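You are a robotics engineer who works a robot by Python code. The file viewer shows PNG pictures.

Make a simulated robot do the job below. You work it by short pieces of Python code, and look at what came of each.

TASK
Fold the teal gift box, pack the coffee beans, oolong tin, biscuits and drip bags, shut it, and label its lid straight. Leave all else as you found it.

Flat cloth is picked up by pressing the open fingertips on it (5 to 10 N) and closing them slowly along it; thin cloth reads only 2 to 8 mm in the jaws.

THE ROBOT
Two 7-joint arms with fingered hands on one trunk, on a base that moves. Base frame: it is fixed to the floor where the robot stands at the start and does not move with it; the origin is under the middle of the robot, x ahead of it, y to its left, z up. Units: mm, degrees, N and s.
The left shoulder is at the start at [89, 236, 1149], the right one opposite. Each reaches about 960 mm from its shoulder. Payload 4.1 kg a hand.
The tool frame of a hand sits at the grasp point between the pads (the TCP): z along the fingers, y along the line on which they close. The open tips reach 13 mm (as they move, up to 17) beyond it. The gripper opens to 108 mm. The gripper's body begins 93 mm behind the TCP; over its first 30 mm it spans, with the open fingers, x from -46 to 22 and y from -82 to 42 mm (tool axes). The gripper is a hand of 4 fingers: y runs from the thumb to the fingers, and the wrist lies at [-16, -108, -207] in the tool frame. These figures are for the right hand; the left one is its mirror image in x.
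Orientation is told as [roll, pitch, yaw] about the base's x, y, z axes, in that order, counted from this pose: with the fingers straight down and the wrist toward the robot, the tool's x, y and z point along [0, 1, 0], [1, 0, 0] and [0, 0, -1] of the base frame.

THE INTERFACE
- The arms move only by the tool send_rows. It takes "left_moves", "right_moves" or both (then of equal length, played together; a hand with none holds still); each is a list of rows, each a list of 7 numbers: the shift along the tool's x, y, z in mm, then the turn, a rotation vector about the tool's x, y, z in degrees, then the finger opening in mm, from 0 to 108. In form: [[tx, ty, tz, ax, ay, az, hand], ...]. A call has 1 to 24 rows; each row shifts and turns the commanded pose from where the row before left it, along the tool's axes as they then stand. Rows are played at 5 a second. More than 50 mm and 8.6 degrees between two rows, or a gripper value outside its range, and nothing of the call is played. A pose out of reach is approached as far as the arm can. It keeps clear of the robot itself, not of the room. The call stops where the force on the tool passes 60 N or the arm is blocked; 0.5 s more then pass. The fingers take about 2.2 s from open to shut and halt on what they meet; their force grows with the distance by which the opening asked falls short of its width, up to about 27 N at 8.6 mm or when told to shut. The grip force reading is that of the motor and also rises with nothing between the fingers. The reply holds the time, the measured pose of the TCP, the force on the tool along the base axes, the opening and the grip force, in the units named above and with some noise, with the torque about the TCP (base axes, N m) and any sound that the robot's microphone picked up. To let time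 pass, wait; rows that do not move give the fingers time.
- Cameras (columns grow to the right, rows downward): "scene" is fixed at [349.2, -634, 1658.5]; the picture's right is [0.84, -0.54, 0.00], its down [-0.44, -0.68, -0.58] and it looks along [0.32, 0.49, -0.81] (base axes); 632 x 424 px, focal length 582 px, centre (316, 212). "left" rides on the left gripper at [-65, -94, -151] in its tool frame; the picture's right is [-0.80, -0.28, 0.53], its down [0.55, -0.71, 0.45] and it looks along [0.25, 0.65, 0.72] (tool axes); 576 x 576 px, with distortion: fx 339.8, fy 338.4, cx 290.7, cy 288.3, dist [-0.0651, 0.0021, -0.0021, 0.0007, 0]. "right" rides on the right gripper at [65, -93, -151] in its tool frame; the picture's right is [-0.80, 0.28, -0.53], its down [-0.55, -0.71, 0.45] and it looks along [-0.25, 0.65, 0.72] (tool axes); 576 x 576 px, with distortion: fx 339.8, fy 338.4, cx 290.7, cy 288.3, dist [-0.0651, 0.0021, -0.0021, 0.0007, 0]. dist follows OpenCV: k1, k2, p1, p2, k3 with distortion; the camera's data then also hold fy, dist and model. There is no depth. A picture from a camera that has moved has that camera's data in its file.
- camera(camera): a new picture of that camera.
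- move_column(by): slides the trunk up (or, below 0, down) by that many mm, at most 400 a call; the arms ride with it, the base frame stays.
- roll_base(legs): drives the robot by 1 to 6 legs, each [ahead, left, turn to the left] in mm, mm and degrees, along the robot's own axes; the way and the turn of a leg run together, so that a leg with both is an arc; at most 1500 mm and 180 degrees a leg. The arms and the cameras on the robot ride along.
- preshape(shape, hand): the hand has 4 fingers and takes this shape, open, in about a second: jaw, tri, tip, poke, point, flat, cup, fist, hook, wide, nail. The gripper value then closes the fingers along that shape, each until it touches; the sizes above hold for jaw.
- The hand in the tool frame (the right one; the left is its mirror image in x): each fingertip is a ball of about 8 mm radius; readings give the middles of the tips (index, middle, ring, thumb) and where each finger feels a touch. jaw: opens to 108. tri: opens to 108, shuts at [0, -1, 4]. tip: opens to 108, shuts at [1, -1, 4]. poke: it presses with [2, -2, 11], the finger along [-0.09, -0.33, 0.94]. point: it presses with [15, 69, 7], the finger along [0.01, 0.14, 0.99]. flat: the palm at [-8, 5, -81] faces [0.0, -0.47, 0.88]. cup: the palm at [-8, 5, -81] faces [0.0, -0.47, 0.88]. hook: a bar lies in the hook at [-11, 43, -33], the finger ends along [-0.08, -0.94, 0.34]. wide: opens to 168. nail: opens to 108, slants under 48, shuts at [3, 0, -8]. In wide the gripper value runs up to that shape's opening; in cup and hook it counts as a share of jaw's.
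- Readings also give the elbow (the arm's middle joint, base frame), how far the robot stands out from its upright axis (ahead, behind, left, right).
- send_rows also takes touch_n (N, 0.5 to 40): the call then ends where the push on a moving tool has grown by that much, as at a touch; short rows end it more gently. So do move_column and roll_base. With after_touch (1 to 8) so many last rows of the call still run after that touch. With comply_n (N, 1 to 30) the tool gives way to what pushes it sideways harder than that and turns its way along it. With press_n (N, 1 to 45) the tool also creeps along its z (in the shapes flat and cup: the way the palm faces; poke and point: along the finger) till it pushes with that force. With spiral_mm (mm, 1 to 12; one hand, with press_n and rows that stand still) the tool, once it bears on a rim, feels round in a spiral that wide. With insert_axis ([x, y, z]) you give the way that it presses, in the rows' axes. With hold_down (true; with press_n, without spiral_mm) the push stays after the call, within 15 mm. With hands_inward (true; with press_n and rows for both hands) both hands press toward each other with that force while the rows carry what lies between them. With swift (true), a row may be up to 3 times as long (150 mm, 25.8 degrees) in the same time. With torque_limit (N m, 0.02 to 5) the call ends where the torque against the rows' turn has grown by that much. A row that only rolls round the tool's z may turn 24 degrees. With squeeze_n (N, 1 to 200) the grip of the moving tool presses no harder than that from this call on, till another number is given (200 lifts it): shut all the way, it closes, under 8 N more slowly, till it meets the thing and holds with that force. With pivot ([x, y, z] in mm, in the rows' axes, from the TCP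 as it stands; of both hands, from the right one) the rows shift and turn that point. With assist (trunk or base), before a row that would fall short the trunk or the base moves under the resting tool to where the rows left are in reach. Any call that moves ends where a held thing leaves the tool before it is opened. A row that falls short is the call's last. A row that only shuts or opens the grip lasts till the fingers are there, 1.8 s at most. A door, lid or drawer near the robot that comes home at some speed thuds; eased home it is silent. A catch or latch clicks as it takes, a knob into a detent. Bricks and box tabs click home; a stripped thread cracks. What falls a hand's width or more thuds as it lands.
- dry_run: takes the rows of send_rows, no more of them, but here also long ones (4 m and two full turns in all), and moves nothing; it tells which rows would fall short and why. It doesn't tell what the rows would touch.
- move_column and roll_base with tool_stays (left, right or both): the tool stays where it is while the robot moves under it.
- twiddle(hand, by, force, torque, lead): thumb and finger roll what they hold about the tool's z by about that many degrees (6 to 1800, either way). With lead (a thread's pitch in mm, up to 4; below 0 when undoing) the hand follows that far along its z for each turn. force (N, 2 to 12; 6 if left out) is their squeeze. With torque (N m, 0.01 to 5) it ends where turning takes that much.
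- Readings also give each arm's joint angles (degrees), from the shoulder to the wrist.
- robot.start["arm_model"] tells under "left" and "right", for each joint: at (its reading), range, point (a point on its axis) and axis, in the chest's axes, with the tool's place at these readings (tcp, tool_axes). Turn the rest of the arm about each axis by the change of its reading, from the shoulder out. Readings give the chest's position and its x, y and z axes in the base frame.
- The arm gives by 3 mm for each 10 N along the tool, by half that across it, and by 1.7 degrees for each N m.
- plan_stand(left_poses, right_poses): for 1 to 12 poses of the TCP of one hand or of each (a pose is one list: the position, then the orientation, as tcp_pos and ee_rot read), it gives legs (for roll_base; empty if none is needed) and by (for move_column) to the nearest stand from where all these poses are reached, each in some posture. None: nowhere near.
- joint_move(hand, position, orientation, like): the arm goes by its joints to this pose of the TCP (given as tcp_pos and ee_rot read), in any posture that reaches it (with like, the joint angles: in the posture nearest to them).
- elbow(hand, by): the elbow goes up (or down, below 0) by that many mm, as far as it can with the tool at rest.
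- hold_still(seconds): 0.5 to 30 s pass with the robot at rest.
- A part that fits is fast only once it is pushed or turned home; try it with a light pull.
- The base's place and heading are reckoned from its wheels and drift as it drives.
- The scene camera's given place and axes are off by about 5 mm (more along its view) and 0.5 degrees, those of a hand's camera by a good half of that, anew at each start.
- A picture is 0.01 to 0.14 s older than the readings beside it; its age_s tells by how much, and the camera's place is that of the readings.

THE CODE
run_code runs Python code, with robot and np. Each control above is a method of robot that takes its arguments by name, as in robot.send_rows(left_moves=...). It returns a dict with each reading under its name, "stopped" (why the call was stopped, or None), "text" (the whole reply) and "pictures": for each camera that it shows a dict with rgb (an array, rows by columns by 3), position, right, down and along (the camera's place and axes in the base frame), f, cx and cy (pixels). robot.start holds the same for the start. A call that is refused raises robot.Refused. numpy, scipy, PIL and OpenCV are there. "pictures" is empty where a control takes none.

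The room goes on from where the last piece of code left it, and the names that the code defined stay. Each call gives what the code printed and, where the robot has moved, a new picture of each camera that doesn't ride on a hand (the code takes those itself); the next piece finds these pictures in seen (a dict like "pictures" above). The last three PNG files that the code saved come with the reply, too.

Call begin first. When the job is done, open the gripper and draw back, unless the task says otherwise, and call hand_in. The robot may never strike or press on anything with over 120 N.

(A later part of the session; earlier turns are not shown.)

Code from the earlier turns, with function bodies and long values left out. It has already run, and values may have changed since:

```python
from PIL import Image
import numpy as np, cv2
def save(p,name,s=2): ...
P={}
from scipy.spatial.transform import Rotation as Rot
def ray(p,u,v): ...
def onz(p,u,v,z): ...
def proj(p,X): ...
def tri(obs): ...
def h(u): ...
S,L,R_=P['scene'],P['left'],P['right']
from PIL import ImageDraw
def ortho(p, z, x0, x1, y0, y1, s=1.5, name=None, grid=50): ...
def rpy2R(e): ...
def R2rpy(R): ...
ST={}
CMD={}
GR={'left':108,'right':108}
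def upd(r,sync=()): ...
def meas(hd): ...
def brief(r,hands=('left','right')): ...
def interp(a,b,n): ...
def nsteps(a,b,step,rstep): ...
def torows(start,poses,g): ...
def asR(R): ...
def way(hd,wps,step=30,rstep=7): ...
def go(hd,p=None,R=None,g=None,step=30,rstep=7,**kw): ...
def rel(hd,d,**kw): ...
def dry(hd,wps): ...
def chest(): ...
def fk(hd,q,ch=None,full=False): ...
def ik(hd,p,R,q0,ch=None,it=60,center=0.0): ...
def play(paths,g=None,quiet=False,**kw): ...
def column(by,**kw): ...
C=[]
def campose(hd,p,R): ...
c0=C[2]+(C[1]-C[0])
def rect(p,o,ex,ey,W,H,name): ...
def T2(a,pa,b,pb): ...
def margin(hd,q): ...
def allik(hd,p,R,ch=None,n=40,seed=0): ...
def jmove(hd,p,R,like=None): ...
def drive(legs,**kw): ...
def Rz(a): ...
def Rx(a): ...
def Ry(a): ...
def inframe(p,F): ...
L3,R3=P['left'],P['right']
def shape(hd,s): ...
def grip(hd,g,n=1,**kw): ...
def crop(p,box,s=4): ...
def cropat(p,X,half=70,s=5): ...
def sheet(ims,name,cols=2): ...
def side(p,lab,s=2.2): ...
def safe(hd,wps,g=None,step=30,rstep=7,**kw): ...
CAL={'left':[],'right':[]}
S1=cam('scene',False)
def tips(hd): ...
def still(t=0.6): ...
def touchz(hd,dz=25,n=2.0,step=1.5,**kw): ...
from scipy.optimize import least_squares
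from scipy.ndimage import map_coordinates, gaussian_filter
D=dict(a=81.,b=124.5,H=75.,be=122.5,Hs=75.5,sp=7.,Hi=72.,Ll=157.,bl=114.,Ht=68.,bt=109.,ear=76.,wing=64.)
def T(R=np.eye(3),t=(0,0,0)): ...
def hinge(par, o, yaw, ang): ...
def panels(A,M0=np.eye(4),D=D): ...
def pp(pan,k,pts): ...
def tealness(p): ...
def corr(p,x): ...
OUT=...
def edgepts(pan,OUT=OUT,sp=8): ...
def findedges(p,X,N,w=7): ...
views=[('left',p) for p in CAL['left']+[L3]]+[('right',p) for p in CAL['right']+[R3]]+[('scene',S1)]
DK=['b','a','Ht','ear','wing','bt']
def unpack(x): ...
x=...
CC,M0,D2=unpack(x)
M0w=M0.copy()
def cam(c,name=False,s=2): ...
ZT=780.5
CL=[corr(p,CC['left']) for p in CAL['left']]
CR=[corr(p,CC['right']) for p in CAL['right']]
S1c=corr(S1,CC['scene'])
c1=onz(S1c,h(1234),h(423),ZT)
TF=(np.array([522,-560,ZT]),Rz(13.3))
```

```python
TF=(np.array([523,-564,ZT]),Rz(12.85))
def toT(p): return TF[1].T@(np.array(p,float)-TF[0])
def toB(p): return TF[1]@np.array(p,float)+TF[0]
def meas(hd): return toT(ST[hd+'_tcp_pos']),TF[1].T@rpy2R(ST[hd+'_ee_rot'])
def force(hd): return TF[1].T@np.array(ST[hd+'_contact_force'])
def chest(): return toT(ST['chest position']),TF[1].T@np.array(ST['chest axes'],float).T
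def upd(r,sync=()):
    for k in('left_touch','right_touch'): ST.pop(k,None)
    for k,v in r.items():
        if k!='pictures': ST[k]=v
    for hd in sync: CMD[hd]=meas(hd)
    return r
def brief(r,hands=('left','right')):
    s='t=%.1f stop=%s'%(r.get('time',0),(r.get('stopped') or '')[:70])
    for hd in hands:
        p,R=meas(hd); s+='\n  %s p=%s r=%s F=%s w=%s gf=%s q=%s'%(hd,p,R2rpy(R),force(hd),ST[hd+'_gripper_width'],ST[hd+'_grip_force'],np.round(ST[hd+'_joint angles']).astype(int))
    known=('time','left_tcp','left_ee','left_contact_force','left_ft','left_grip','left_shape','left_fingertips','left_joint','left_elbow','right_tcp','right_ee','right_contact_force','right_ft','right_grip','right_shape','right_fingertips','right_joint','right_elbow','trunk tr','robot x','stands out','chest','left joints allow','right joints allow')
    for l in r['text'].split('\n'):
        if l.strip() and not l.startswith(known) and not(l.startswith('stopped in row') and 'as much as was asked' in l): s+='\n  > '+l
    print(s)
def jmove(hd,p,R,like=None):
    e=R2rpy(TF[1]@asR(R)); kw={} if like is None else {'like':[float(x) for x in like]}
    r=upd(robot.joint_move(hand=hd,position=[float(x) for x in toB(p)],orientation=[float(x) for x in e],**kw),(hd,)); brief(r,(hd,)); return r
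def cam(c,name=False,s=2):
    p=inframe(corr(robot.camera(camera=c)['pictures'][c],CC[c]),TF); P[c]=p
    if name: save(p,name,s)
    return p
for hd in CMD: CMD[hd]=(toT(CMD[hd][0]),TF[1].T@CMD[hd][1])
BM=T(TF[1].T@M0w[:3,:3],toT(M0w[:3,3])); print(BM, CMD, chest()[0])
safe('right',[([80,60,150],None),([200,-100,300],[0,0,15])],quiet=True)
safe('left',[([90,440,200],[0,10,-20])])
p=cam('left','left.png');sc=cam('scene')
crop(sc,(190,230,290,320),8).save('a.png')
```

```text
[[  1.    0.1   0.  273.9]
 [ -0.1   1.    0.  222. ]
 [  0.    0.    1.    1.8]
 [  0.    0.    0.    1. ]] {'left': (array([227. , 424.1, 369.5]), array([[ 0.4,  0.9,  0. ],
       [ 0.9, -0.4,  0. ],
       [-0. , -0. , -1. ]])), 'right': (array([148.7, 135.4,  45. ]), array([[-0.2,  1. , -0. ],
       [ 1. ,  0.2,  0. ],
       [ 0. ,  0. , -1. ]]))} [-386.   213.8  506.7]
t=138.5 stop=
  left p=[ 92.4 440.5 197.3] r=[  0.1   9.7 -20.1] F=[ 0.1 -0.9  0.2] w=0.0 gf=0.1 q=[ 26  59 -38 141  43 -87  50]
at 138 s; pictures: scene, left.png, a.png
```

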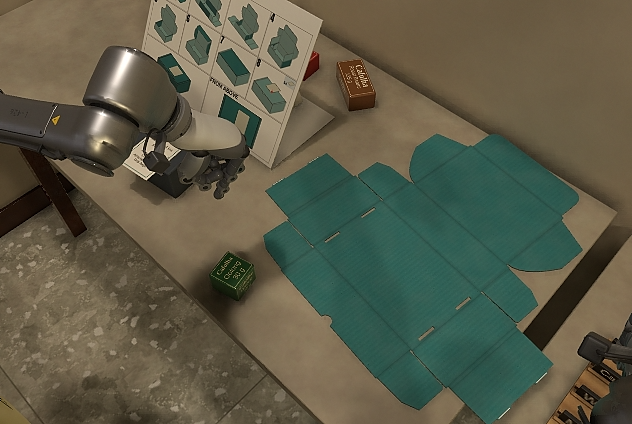

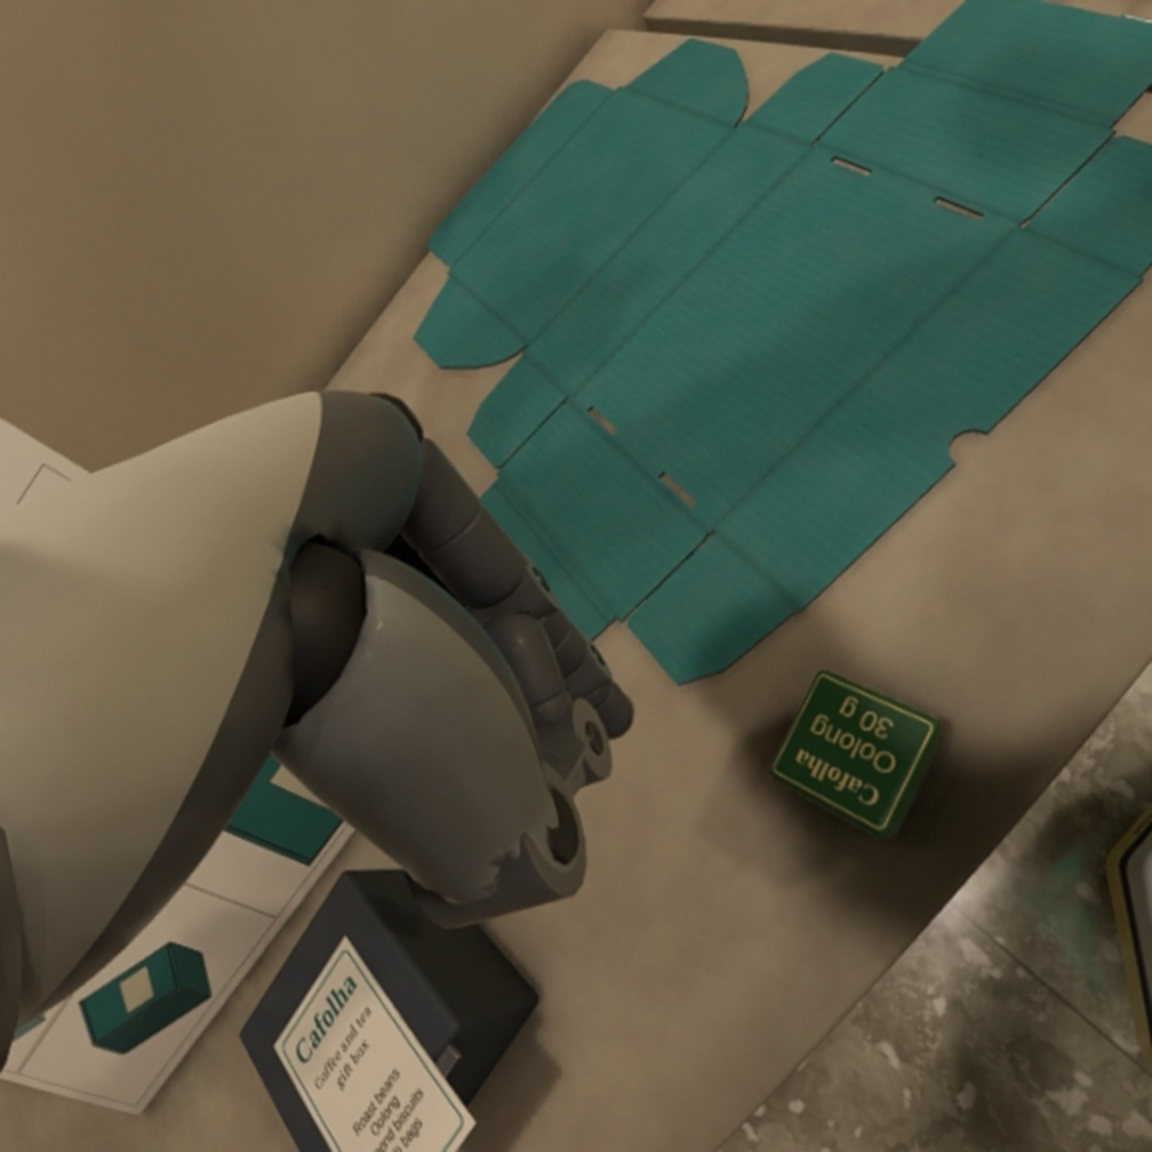

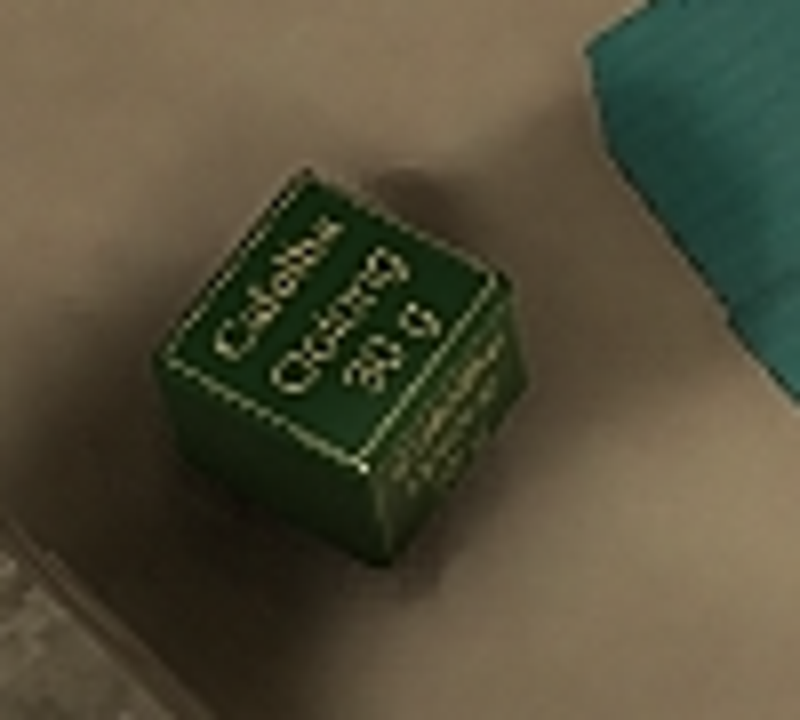

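```python
cs=[]
for s_,l in [((305,165),(768,768)),((512,280),(820,668)),((368,480),(940,720)),((150,355),(888,838))]:
    t=tri([(sc,190+s_[0]/8-.5,230+s_[1]/8-.5),(p,h(l[0]),h(l[1]))]);print(t);cs.append(t[0])
cs=np.array(cs);print(cs.mean(0),np.degrees(np.arctan2(*(cs[0]+cs[1]-cs[2]-cs[3])[[1,0]])))
tin=cs.mean(0)
shape('left','jaw');grip('left',85)
dry('left',[([tin[0],tin[1]-8,120],[0,0,12]),([tin[0],tin[1]-8,25],[0,0,12]),([tin[0],tin[1]-8,190],[0,0,12]),([80,900,190],[0,0,25]),([80,900,25],[0,0,25])])
```

```text
(array([ 85. , 434.5,  47.2]), [0.3, 0.3])
(array([ 97.2, 385. ,  42.3]), [0.6, 0.6])
(array([ 45.4, 372.4,  41.9]), [0.9, 0.9])
(array([ 31.8, 423. ,  48.6]), [1.4, 1.4])
[ 64.8 403.7  45. ] 12.926848907861949
left jaw [[-8.4, 58.8, 4.2], [9.8, 58.9, 5.6], [27.7, 55.6, 0.4], [7.7, -57.6, 3.0]] 103.0
left grip 85 -> 85.2 0.0 [[-8.3, 49.7, 4.3], [10.5, 50.4, 4.1], [28.1, 51.0, -0.3], [5.3, -49.6, 2.5]]
every row is in reach
left fingertips at the last pose, as now bent (base frame): [[450.0, 357.0, 799.0], [439.0, 372.0, 800.0], [428.0, 387.0, 804.0], [362.0, 307.0, 801.0]]
at 141 s; pictures: scene
```

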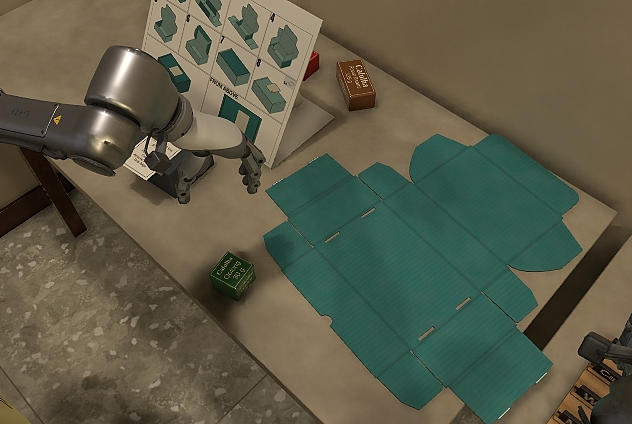

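```python
shape('left','tri');grip('left',85)
safe('left',[([tin[0],tin[1]-1,120],[0,0,13]),([tin[0],tin[1]-1,60],None)],quiet=True)
rel('left',[0,0,-35],step=5,touch_n=4)
grip('left',0,squeeze_n=10);print(ST.get('left_touch'))
rel('left',[0,0,40],step=8)
p=cam('left','left.png',1.5)
```

```text
left tri [[-10.3, 61.2, 4.1], [9.9, 61.1, 3.7], [27.0, -7.4, -56.1], [7.2, -61.2, 2.2]] 103.3
left grip 85 -> 84.6 0.0 [[-10.3, 49.9, 3.9], [10.0, 48.6, 4.1], [26.8, -8.3, -59.5], [5.8, -48.5, 3.3]]
t=147.3 stop=
  left p=[ 68.3 401.7  22.9] r=[ 0.   0.  12.7] F=[ 0.   0.2 -0.7] w=84.6 gf=0.1 q=[ 10  40 -58 124  -8 -86  80]
left grip 0 -> 52.0 10.1 [[-9.9, 32.8, 4.2], [9.8, 33.5, 5.3], [26.6, -7.4, -61.7], [3.3, -35.9, 3.8]]
[[-10.1, 28.0, 4.2], [10.2, 27.2, 3.5], None, [2.8, -28.9, 3.3]]
t=150.5 stop=
  left p=[ 68.4 403.5  62.9] r=[ 0.  -0.1 12.7] F=[-0.7  0.3 -1.1] w=50.0 gf=10.1 q=[ 12  40 -56 130  -5 -92  78]
  > left_touch: [[-10.2, 27.0, 4.7], [9.0, 26.8, 4.2], -, [3.0, -28.7, 3.4]]
at 151 s; pictures: scene, left.png
```

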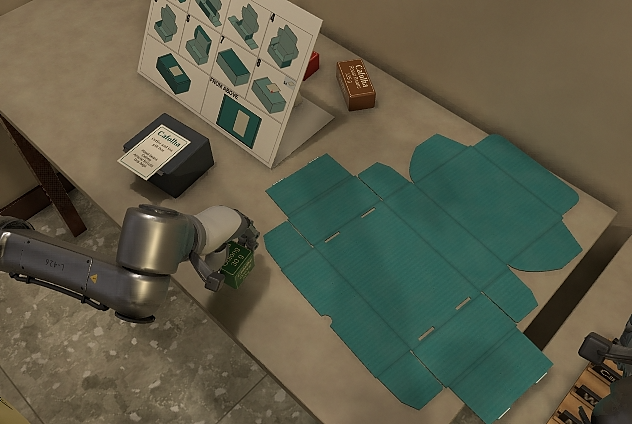

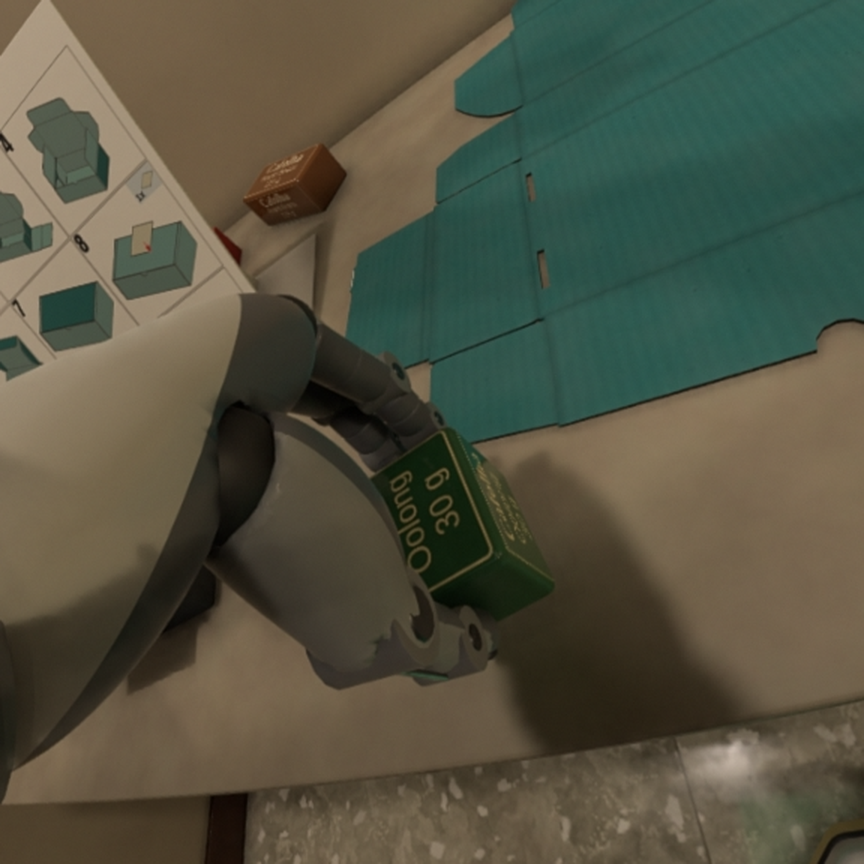

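```python
r=safe('left',[([70,404,170],None),([80,900,170],[0,0,25]),([80,900,45],None)],quiet=True)
if r and not r['bad']:
    r=rel('left',[0,0,-30],step=2,touch_n=2.5)
    TINP=meas('left')
    grip('left',85,squeeze_n=200)
    rel('left',[0,0,150],quiet=True)
    p=cam('left','left.png',1.5)
```

```text
t=160.3 stop=stopped in row 12 (left hand): the force on the tool changed by as muc
  left p=[ 84.8 900.6  24.7] r=[-0.2 -0.2 25. ] F=[ 0.7 -0.2  0.8] w=49.4 gf=10.3 q=[-11  64 -10  90  37 -39  42]
  > left_touch: [[-9.6, 27.1, 4.8], [10.0, 26.3, 4.7], -, [2.9, -29.0, 3.0]]
left grip 85 -> 87.8 0.0 [[-8.3, 50.4, 4.9], [9.1, 50.4, 4.3], [26.8, -7.8, -59.6], [5.8, -51.5, 2.7]]
at 164 s; pictures: scene, left.png
```

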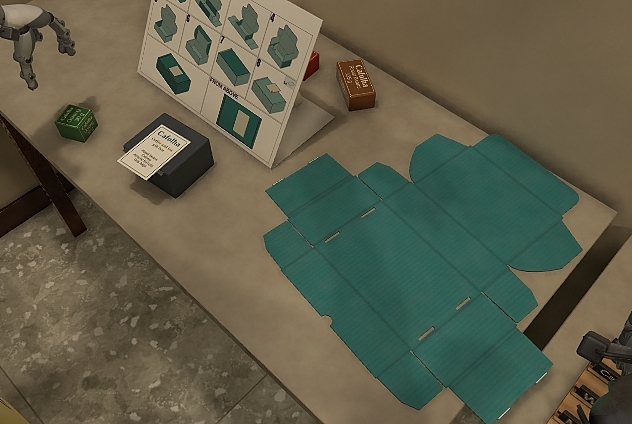

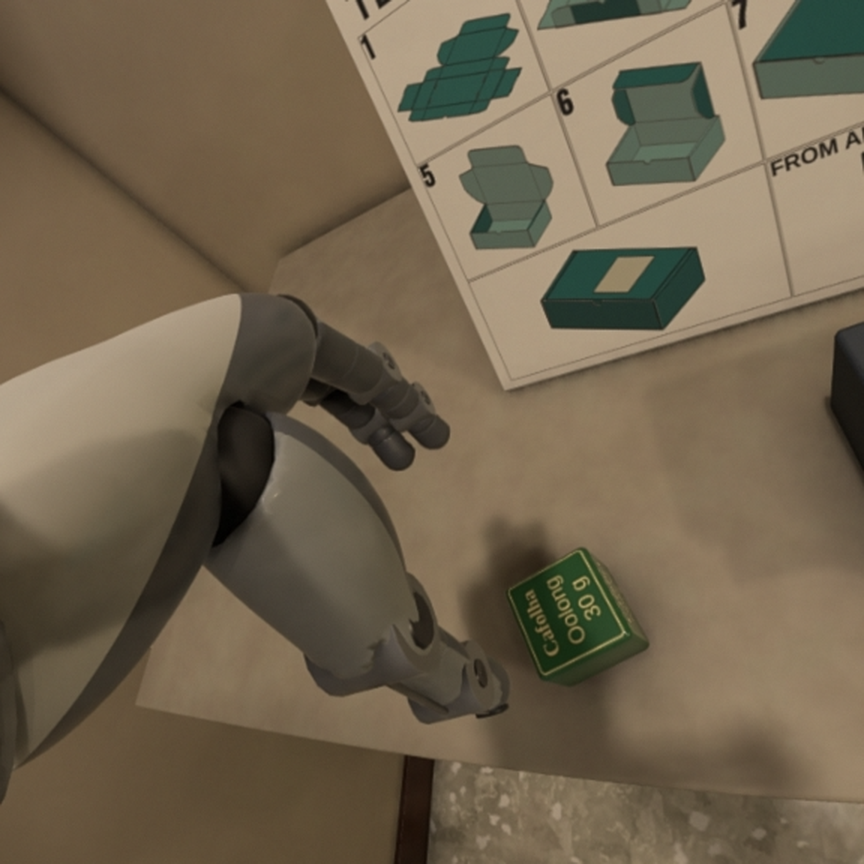

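```python
safe('left',[([90,880,260],None),([150,450,260],[0,0,-25])],quiet=True)
CLt=[inframe(p,TF) for p in CL];CRt=[inframe(p,TF) for p in CR]
a=ortho(CLt[4],-30,50,600,-350,50,1.6);b=ortho(CLt[2],-30,50,600,-350,50,1.6);c=ortho(inframe(corr(R3,CC['right']),TF),-30,50,600,-350,50,1.6)
sheet([a,b,c],'a.png',3)
```

```text
at 168 s; pictures: scene, a.png
```

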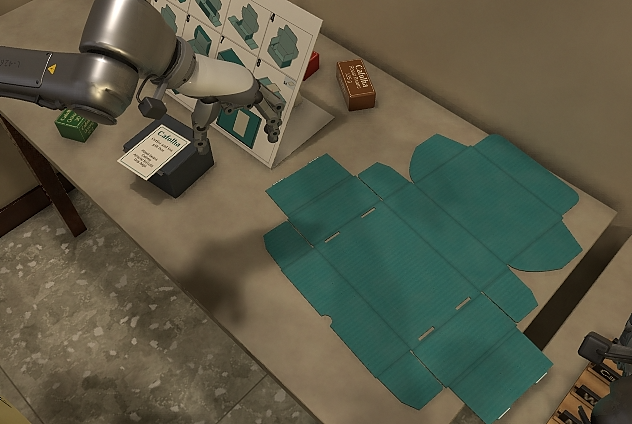

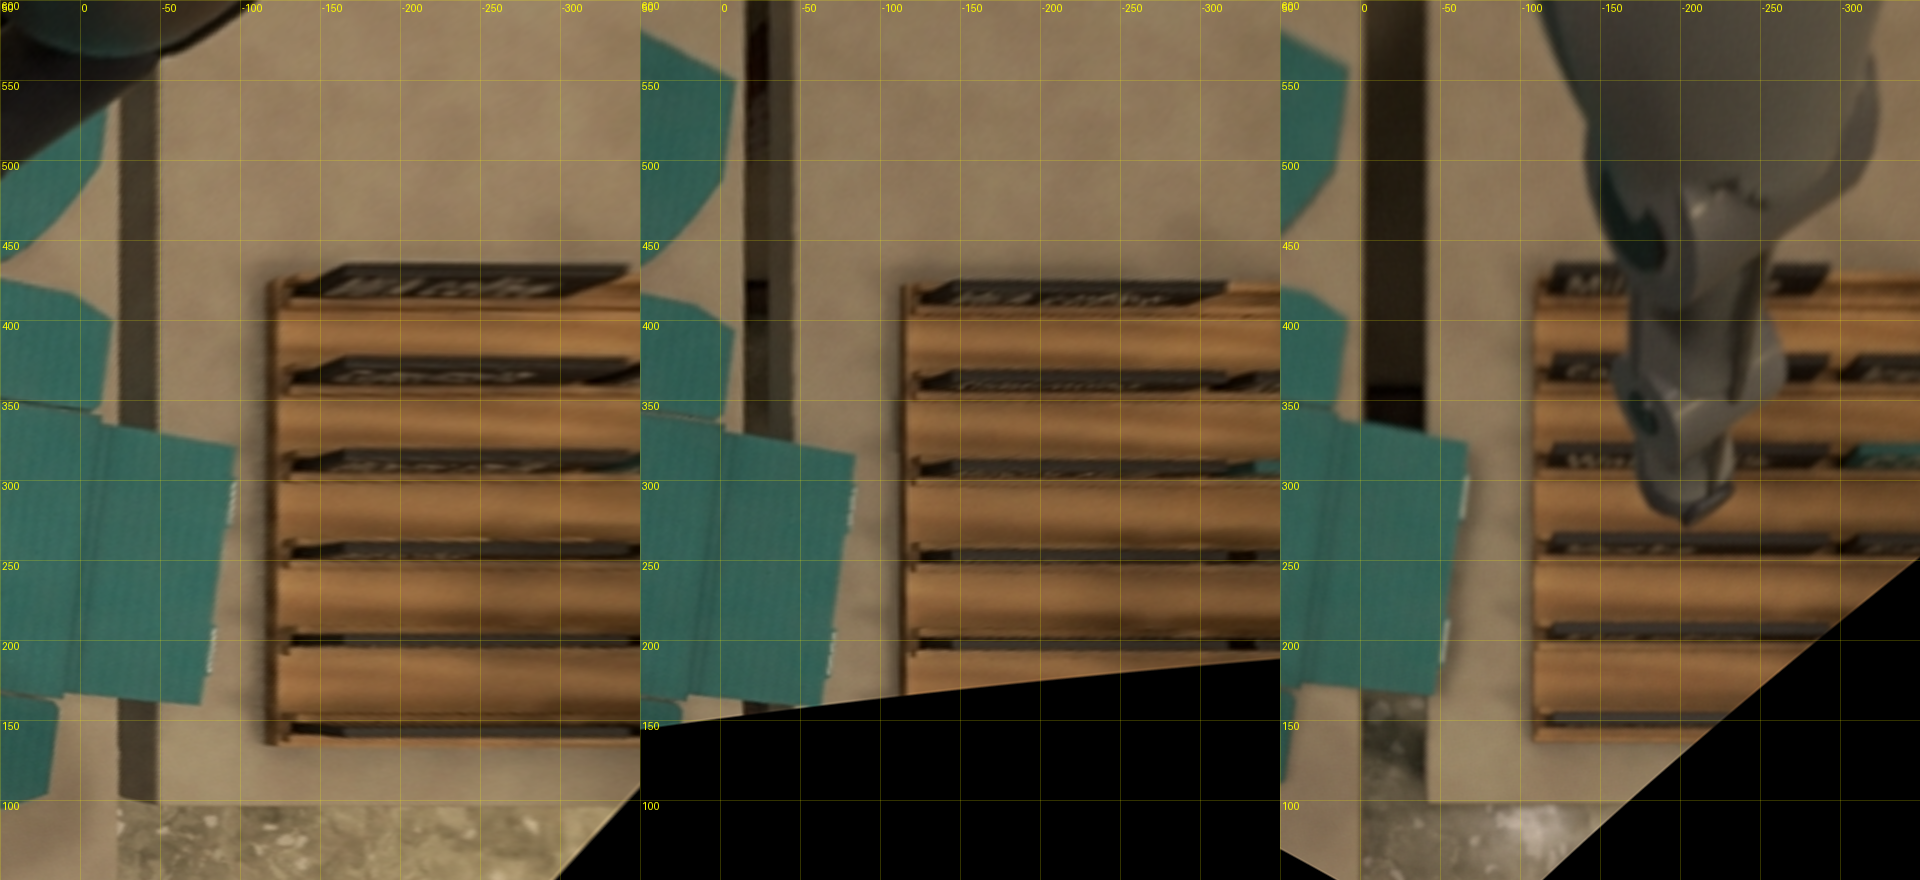

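```python
def bp(u,v,w=0): return BM[:3,:3]@np.array([u,v,w],float)+np.array([BM[0,3],BM[1,3],0])
def byaw(): return np.degrees(np.arctan2(BM[1,0],BM[0,0]))
def settle(hd,tol=1.2):
    tgt=CMD[hd]
    for k in range(2):
        still(0.5); m=meas(hd)
        if np.linalg.norm(m[0]-tgt[0])<tol and np.degrees(Rot.from_matrix(m[1].T@tgt[1]).magnitude())<0.5: break
        CMD[hd]=m; play({hd:[tgt]},quiet=True)
def overlay(p,A,M,name=None,s=2,box=None,col=(255,255,0)):
    I=Image.fromarray(p['rgb']); box=box or (0,0,I.width,I.height); I=crop(p,box,s); d=ImageDraw.Draw(I)
    pan=panels(A,M)
    for k in pan:
        poly=np.array(pan[k][1],float); poly=np.vstack([poly,poly[:1]]); q=np.vstack([np.linspace(poly[i],poly[i+1],5) for i in range(len(poly)-1)])
        X=pp(pan,k,q)
        if (((X-p['position'])@p['along'])<0.45*np.linalg.norm(X-p['position'],axis=1)).any(): continue
        uv=(proj(p,X)+.5-box[:2])*s; d.line([tuple(x) for x in uv],fill=col,width=1)
    if name: I.save(name)
    return I
shape('left','jaw');grip('left',108)
t=bp(15,50,30)
r=safe('left',[(t+[0,0,60],[0,0,byaw()-60]),(t,None)],quiet=True);settle('left')
r=touchz('left',25,3)
r=rel('left',[0,0,-3]);still();brief(r,('left',));print(ST.get('left_touch'),tips('left'))
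```

```text
left jaw [[-8.7, 62.0, 5.0], [8.6, 61.2, 4.0], [27.9, 53.0, 1.7], [6.5, -60.3, 1.8]] 105.5
left grip 108 -> 105.5 0.2 [[-8.6, 60.9, 3.2], [8.6, 61.2, 4.0], [26.8, 62.2, 0.6], [6.5, -60.3, 1.8]]
t=177.6 stop=stopped in row 13 (left hand): the force on the tool changed by as muc
  left p=[297.5 267.8  14.2] r=[  0.   -0.2 -67.8] F=[0.  0.6 0.7] w=105.5 gf=0.0 q=[ 48  28 -58  75  70 -48 -24]
  > left_touch: [-, [13.4, 63.8, 13.1], -, -]
t=178.3 stop=
  left p=[297.7 267.5  14. ] r=[  0.2  -0.5 -67.9] F=[-1.9  0.6  5.5] w=105.6 gf=0.1 q=[ 48  28 -58  75  70 -47 -25]
  > left_touch: [-, [10.8, 63.1, 12.8], -, -]
t=178.3 stop=
  left p=[298.1 267.9  15. ] r=[  0.1  -0.8 -68.2] F=[-1.9  1.   5. ] w=105.5 gf=0.1 q=[ 48  28 -58  75  71 -47 -26]
  > left_touch: [-, [10.8, 63.1, 12.8], -, -]
[None, [10.8, 63.3, 13.2], None, None] [[312.9 208.1  12.6]
 [329.8 214.6  11.8]
 [346.2 220.1  15.3]
 [281.8 326.3  12.4]]
at 179 s; pictures: scene
```

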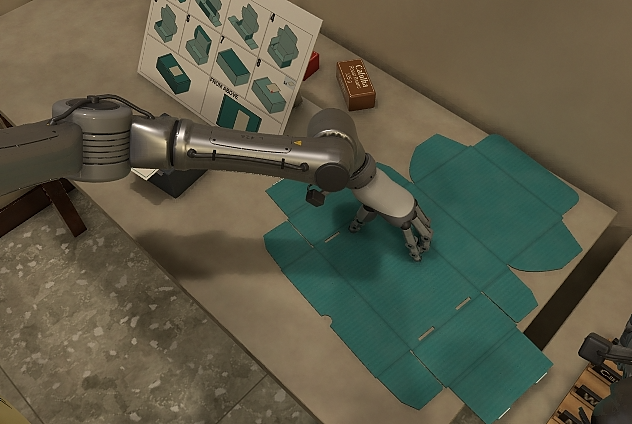

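```python
cardT=np.array([toT(c) for c in [c0,C[1],C[0],C[2]]]);print(cardT)
def cardpts():
    a,b=np.meshgrid(np.linspace(0,1,22),np.linspace(0,1,16)); return cardT[0]+a.reshape(-1,1)*(cardT[1]-cardT[0])+b.reshape(-1,1)*(cardT[3]-cardT[0])
CP=cardpts()
def segd(Pn,a,b):
    d=b-a;t=np.clip((Pn-a)@d/(d@d),0,1);return np.linalg.norm(Pn-a-t[:,None]*d,axis=1).min()
def armclear(hd,q=None):
    pos,Q,pts,ax=fk(hd,ST[hd+'_joint angles'] if q is None else q,None,True)
    ch=[pts[1],pts[3],pts[4],pts[5],pts[6],pos+Q@np.array([0,0,-90.])]
    return [round(segd(CP,ch[i],ch[i+1])) for i in range(5)], pts[3].round(), pts[5].round()
print(armclear('left'))
p,R=CMD['left']; R2=R@Rx(1.6)
print((R2@np.array([0,-61,0]))[2])
go('left',p+[0,0,-2],R2,quiet=True);brief(still(),('left',))
```

```text
[[411.5 965.2 262.3]
 [424.7 545.8 265.1]
 [278.  540.6   3.6]
 [264.7 960.    0.8]]
([394, 307, 202, 202, 214], array([-10., 566., 298.]), array([268., 378., 222.]))
1.4903628673118425
t=180.1 stop=
  left p=[298.3 267.6  14.9] r=[  0.5   0.2 -68.2] F=[-2.1  2.7 11.5] w=105.7 gf=0.0 q=[ 48  28 -58  75  70 -48 -25]
  > left_mean force: [-3.01, 1.86, 11.2]
  > left_touch: [-, [8.4, 63.8, 13.4], -, -]
  > right_mean force: [-0.08, -0.03, -0.19]
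at 180 s; pictures: scene
```

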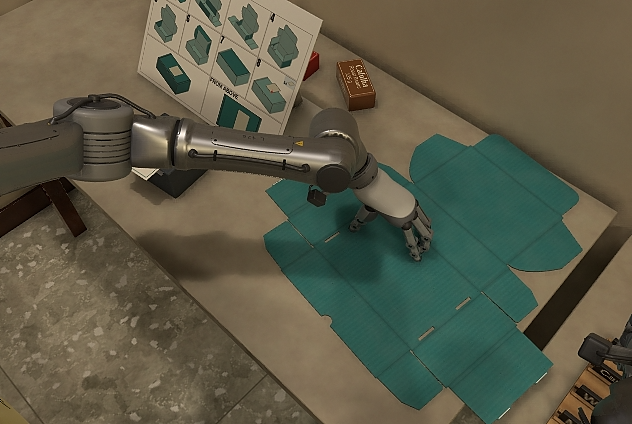

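```python
p,R=CMD['left']
go('left',p+[0,0,0.5],R@Rx(-4),quiet=True);brief(still(),('left',));print(ST['left_ft_torque'],tips('left'))
```

```text
t=181.4 stop=
  left p=[298.  267.6  12.9] r=[  0.3  -2.1 -68. ] F=[-0.4 -0.3  5.1] w=104.6 gf=0.1 q=[ 47  29 -57  75  71 -46 -26]
  > left_mean force: [0.09, -0.93, 5.05]
  > left_touch: [-, -, -, [6.5, -65.7, 8.4]]
  > right_mean force: [-0.12, 0.11, -0.27]
[0.27, 0.16, 0.0] [[312.9 207.9  11.9]
 [330.1 214.2  11.8]
 [346.2 220.1  14.7]
 [282.3 328.3   9.8]]
at 181 s; pictures: scene
```

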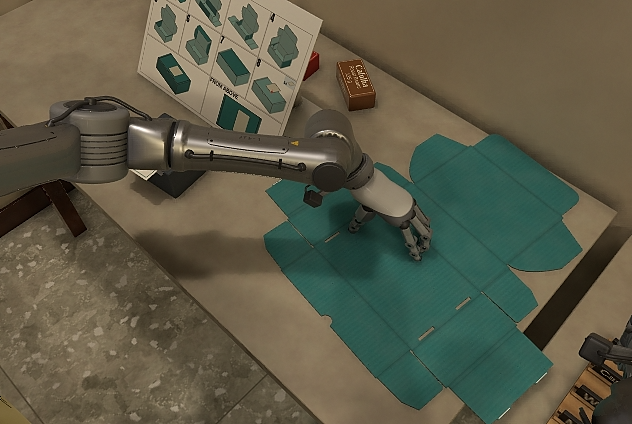

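```python
p,R=CMD['left']
go('left',p+[0,0,-1.5],R@Rx(0.8),quiet=True);brief(still(),('left',))
def slide(hd,X,Y,yaw,step=10,**kw):
    global BM
    p,R=CMD[hd];c=np.array([BM[0,3],BM[1,3],0]);dy=yaw-byaw();c2=np.array([X,Y,0.])
    r=safe(hd,[(c2+Rz(dy)@(p-c),Rz(dy)@R)],step=step,rstep=2,**kw)
    if r and not r['bad']: BM=T(Rz(yaw),[X,Y,BM[2,3]])
    return r
slide('left',200,218,-4)
overlay(cam('scene'),{},BM,'a.png')
```

```text
t=182.7 stop=
  left p=[298.1 267.5  12.2] r=[  0.3  -1.8 -68. ] F=[-0.2 -1.2  7.4] w=104.1 gf=0.1 q=[ 47  29 -58  75  71 -46 -26]
  > left_mean force: [0.43, -0.84, 7.42]
  > left_touch: [-, [10.1, 65.3, 12.9], -, [5.6, -66.7, 8.9]]
  > right_mean force: [0.05, -0.22, -0.05]
t=184.7 stop=
  left p=[219.7 264.8  13.5] r=[  0.5  -1.5 -64.4] F=[3.6 0.6 8.6] w=100.3 gf=0.0 q=[ 37  34 -58  95  53 -48  -7]
  > left_touch: [-, -, -, [4.6, -65.1, 9.4]]
at 185 s; pictures: scene, a.png
```

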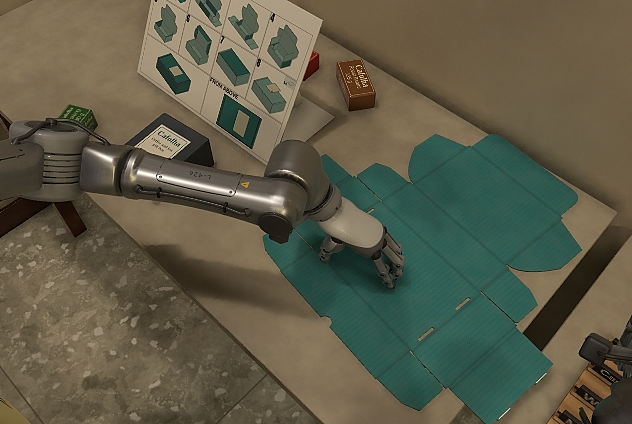

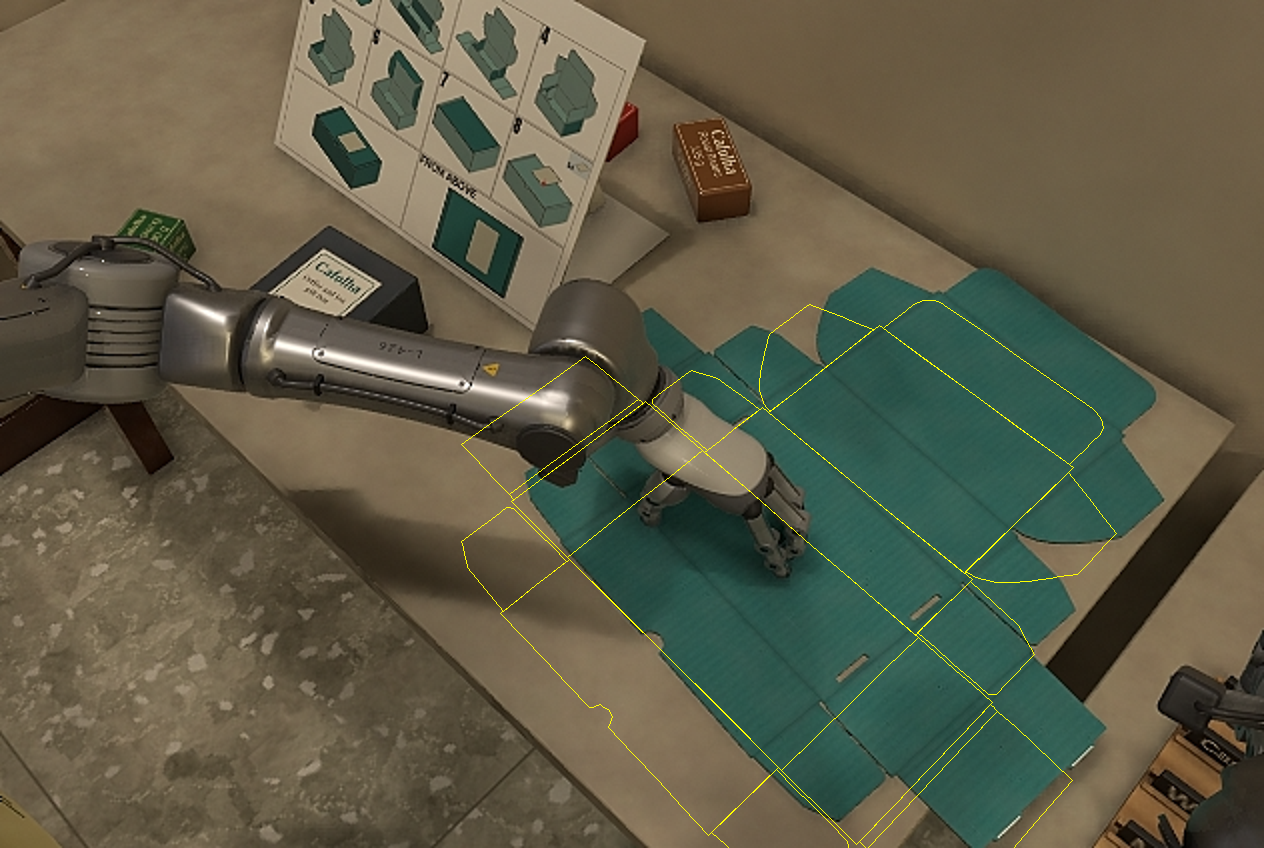

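```python
rel('left',[0,0,70],quiet=True)
def fitflat(ps,M,OUTs=OUT,ws=(12,6,4),A={}):
    x=np.array([M[0,3],M[1,3],np.degrees(np.arctan2(M[1,0],M[0,0]))]);mk=lambda x:T(Rz(x[2]),[x[0],x[1],1.8])
    for w in ws:
        X,N=edgepts(panels(A,mk(x)),OUTs);ob=[findedges(p,X,N,w) for p in ps]
        def res(x):
            X,N=edgepts(panels(A,mk(x)),OUTs);r=[]
            for p,o in zip(ps,ob):
                if o: r+=list(((proj(p,X[[i for i,_,_ in o]])-np.array([q for _,q,_ in o]))*np.array([n for _,_,n in o])).sum(1))
            return np.array(r)
        s=least_squares(res,x,loss='soft_l1');x=s.x
    print('fit',x,[len(o) for o in ob],round(float(np.sqrt(np.mean(s.fun**2))),2));return mk(x)
BM=fitflat([cam('scene')],T(Rz(-7.9),[273,222,1.8]))
shape('left','flat');shape('right','flat');still(1)
def mir(hd,v): v=np.array(v,float);return v*[-1,1,1] if hd=='left' else v
FLAT=np.array([0,108,-21.])
def at(hd,tipT,X,e): R=asR(e);return (np.array(X,float)-R@mir(hd,tipT),R)
print(ST['left_fingertips'],ST['right_fingertips'])
safe('left',[at('left',FLAT,bp(30,80,80),[0,2,-33]),at('left',FLAT,bp(30,80,25),[0,2,-33])],quiet=True)
safe('right',[at('right',FLAT,bp(30,-80,120),[0,2,17]),at('right',FLAT,bp(30,-80,25),[0,2,17])],quiet=True)
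for hd in('left','right'):
    touchz(hd,25,2.5); rel(hd,[0,0,-3],quiet=True)
brief(still(1))
```

```text
fit [272.4 222.   -7.6] [108] 0.25
left flat [[-12.7, 101.8, -22.5], [11.1, 110.3, -16.0], [34.5, 104.1, -23.9], [-12.9, 48.0, -23.7]] 0.2
right flat [[11.0, 102.7, -24.2], [-11.4, 107.8, -14.1], [-36.0, 100.9, -21.1], [14.4, 51.6, -27.8]] 0.0
[[-13.2, 104.2, -25.6], [11.7, 114.9, -21.2], [34.4, 103.9, -24.9], [-14.3, 54.6, -30.6]] [[12.7, 103.7, -25.9], [-12.2, 113.7, -21.3], [-36.2, 105.3, -24.7], [13.8, 53.7, -30.4]]
t=199.9 stop=stopped in row 15 (left hand): the force on the tool changed by as muc
  left p=[222.2 357.  -10.9] r=[  0.1   1.1 -33.1] F=[1.5 0.1 1.3] w=0.2 gf=0.1 q=[ 26  34 -50  97  28 -53  24]
  > left_touch: [-, [11.2, 115.4, -15.6], -, -]
t=203.8 stop=stopped in row 14 (right hand): the force on the tool changed by as mu
  right p=[186.8 103.6  -7.8] r=[-0.   1.7 17. ] F=[-0.3 -1.   1.2] w=0.0 gf=0.1 q=[ 32  36 -67 102  12 -60  61]
  > left_touch: [-, [11.8, 113.6, -13.7], -, -]
  > right_touch: [-, [-11.1, 115.5, -15.6], -, -]
t=205.5 stop=
  left p=[222.  356.6  -9.9] r=[  0.1   0.6 -32.9] F=[0.1 0.3 1.9] w=0.2 gf=0.0 q=[ 25  34 -50  97  27 -53  24]
  right p=[188.  104.  -11.1] r=[-0.1  1.3 17. ] F=[-0.3 -0.5  3.7] w=0.0 gf=0.1 q=[ 32  36 -67 101  11 -59  61]
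  > left_mean force: [0.59, 0.12, 1.95]
  > left_touch: [-, [11.0, 114.3, -15.0], -, -]
  > right_mean force: [-0.54, -0.63, 3.79]
  > right_touch: [-, [-11.9, 115.1, -16.1], -, -]
at 206 s; pictures: scene
```

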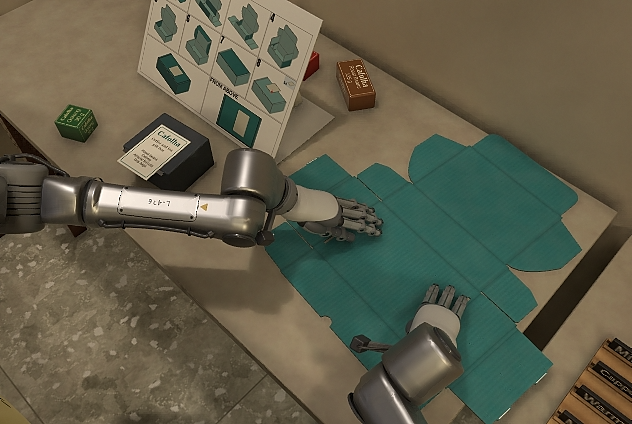

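```python
def both(tg,step=20,rstep=5,g=None,check=True,**kw):
    # tg: {hand:[(p,R),...]} equal numbers of waypoints
    cur=dict(CMD);paths={k:[] for k in tg};wp={k:[] for k in tg}
    for i in range(len(next(iter(tg.values())))):
        t={k:(np.array(cur[k][0] if tg[k][i][0] is None else tg[k][i][0],float),cur[k][1] if tg[k][i][1] is None else asR(tg[k][i][1])) for k in tg}
        n=max(nsteps(cur[k],t[k],step,rstep) for k in tg)
        for k in tg: paths[k]+=interp(cur[k],t[k],n);cur[k]=t[k];wp[k].append(t[k])
    if check:
        idx=np.unique(np.linspace(0,len(wp[k])-1,min(24,len(wp[k]))).round().astype(int))
        r=robot.dry_run(**{k+'_moves':torows(CMD[k],[wp[k][i] for i in idx],GR[k]) for k in tg})
        if 'every row' not in r['text'] or 'fall short' in r['text']: print('NOT MOVED',r['text']);return None
    return play(paths,g,**kw)
def slide2(X,Y,yaw,hands=('left','right'),**kw):
    global BM
    c=np.array([BM[0,3],BM[1,3],0]);dy=yaw-byaw();c2=np.array([X,Y,0.])
    r=both({k:[(c2+Rz(dy)@(CMD[k][0]-c),Rz(dy)@CMD[k][1])] for k in hands},step=8,rstep=2,**kw)
    if r and not r['bad']: BM=T(Rz(yaw),[X,Y,BM[2,3]])
    return r
rel('left',[0,0,-4],quiet=True);rel('right',[0,0,-2],quiet=True)
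slide2(220,219,-4)
overlay(cam('scene'),{},BM,'a.png')
```

```text
t=208.9 stop=
  left p=[162.5 349.2 -13.7] r=[  0.    0.  -29.1] F=[1.6 0.4 4.3] w=0.2 gf=0.0 q=[ 17  34 -49 106  17 -57  30]
  right p=[144.7  97.5 -12. ] r=[-0.1  0.8 20.5] F=[1.3 0.  6.4] w=0.0 gf=0.1 q=[ 27  39 -68 108   8 -59  60]
  > left_touch: [-, [10.8, 114.4, -16.6], -, -]
  > right_touch: [-, [-11.8, 115.5, -15.7], -, -]
at 209 s; pictures: scene, a.png
```

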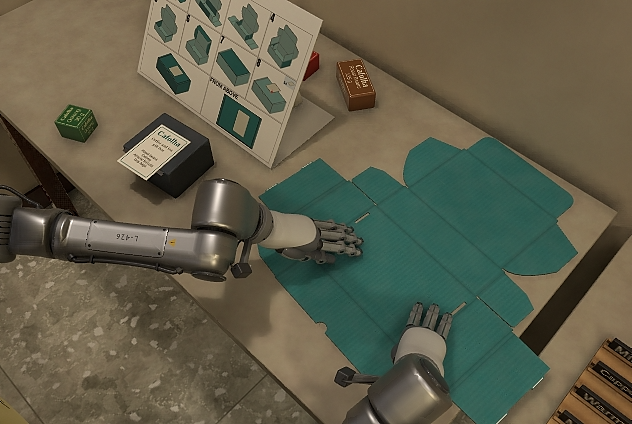

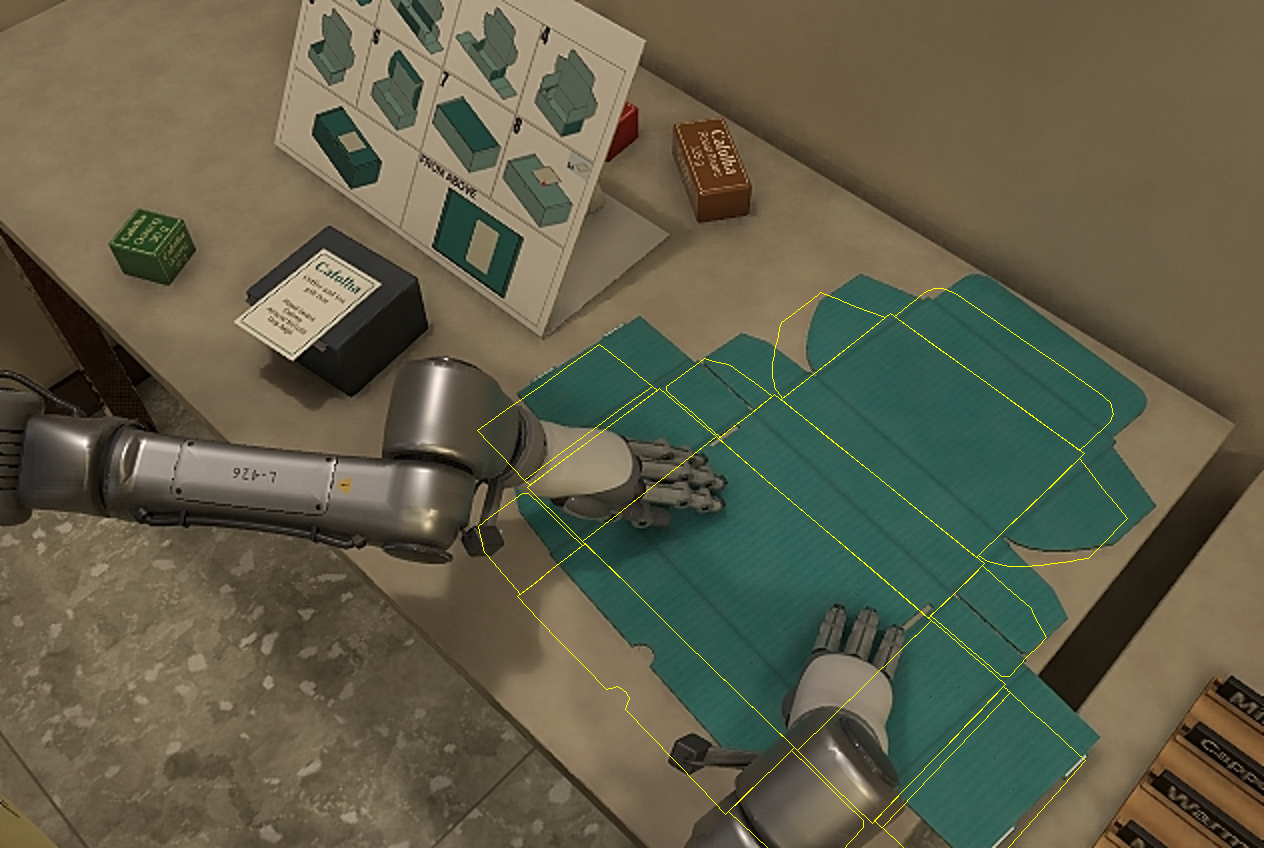

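```python
both({k:[(CMD[k][0]+[0,0,90],None)] for k in CMD},quiet=True)
shape('left','poke');shape('right','poke');still(1)
BM=fitflat([cam('scene'),cam('left')],T(Rz(-7),[258,222,1.8]))
POKE=np.array([2.6,0,2.7])
r=both({'left':[at('left',POKE,bp(166,160,90),[0,0,-15]),at('left',POKE,bp(166,160,22),[0,0,-15])],'right':[at('right',POKE,bp(166,-160,90),[0,0,5]),at('right',POKE,bp(166,-160,22),[0,0,5])]})
for hd in CMD: settle(hd)
print(armclear('left'),tips('left')[0],tips('right')[0],bp(166,160),bp(166,-160))
overlay(cam('scene'),{},BM,'a.png');overlay(cam('left'),{},BM,'b.png')
```

```text
left poke [[-2.1, 4.9, 4.4], [10.2, -2.4, -50.3], [27.3, -8.2, -54.8], [-6.6, -1.0, -41.5]] 0.2
right poke [[2.7, 5.4, 5.3], [-9.9, -3.6, -49.3], [-27.0, -8.1, -57.5], [7.5, -1.6, -42.3]] 0.0
fit [257.6 221.6  -7. ] [102, 73] 1.03
t=218.8 stop=
  left p=[442.7 361.4  28.6] r=[ -0.2   0.1 -14.8] F=[ 0.8 -0.6 -0.7] w=0.2 gf=0.1 q=[ 52  17 -44  46  36 -44  21]
  right p=[403.7  40.7  21.1] r=[0.1 0.6 5.1] F=[-0.1  0.7  0. ] w=0.0 gf=0.0 q=[ 50  27 -61  62  31 -47  50]
([378, 281, 150, 146, 147], array([ 16., 488., 300.]), array([340., 406., 233.])) [444.5 356.6  20.5] [404.6  43.4  20.4] [441.9 360.1   0. ] [402.8  42.5   0. ]
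at 223 s; pictures: scene, a.png, b.png
```

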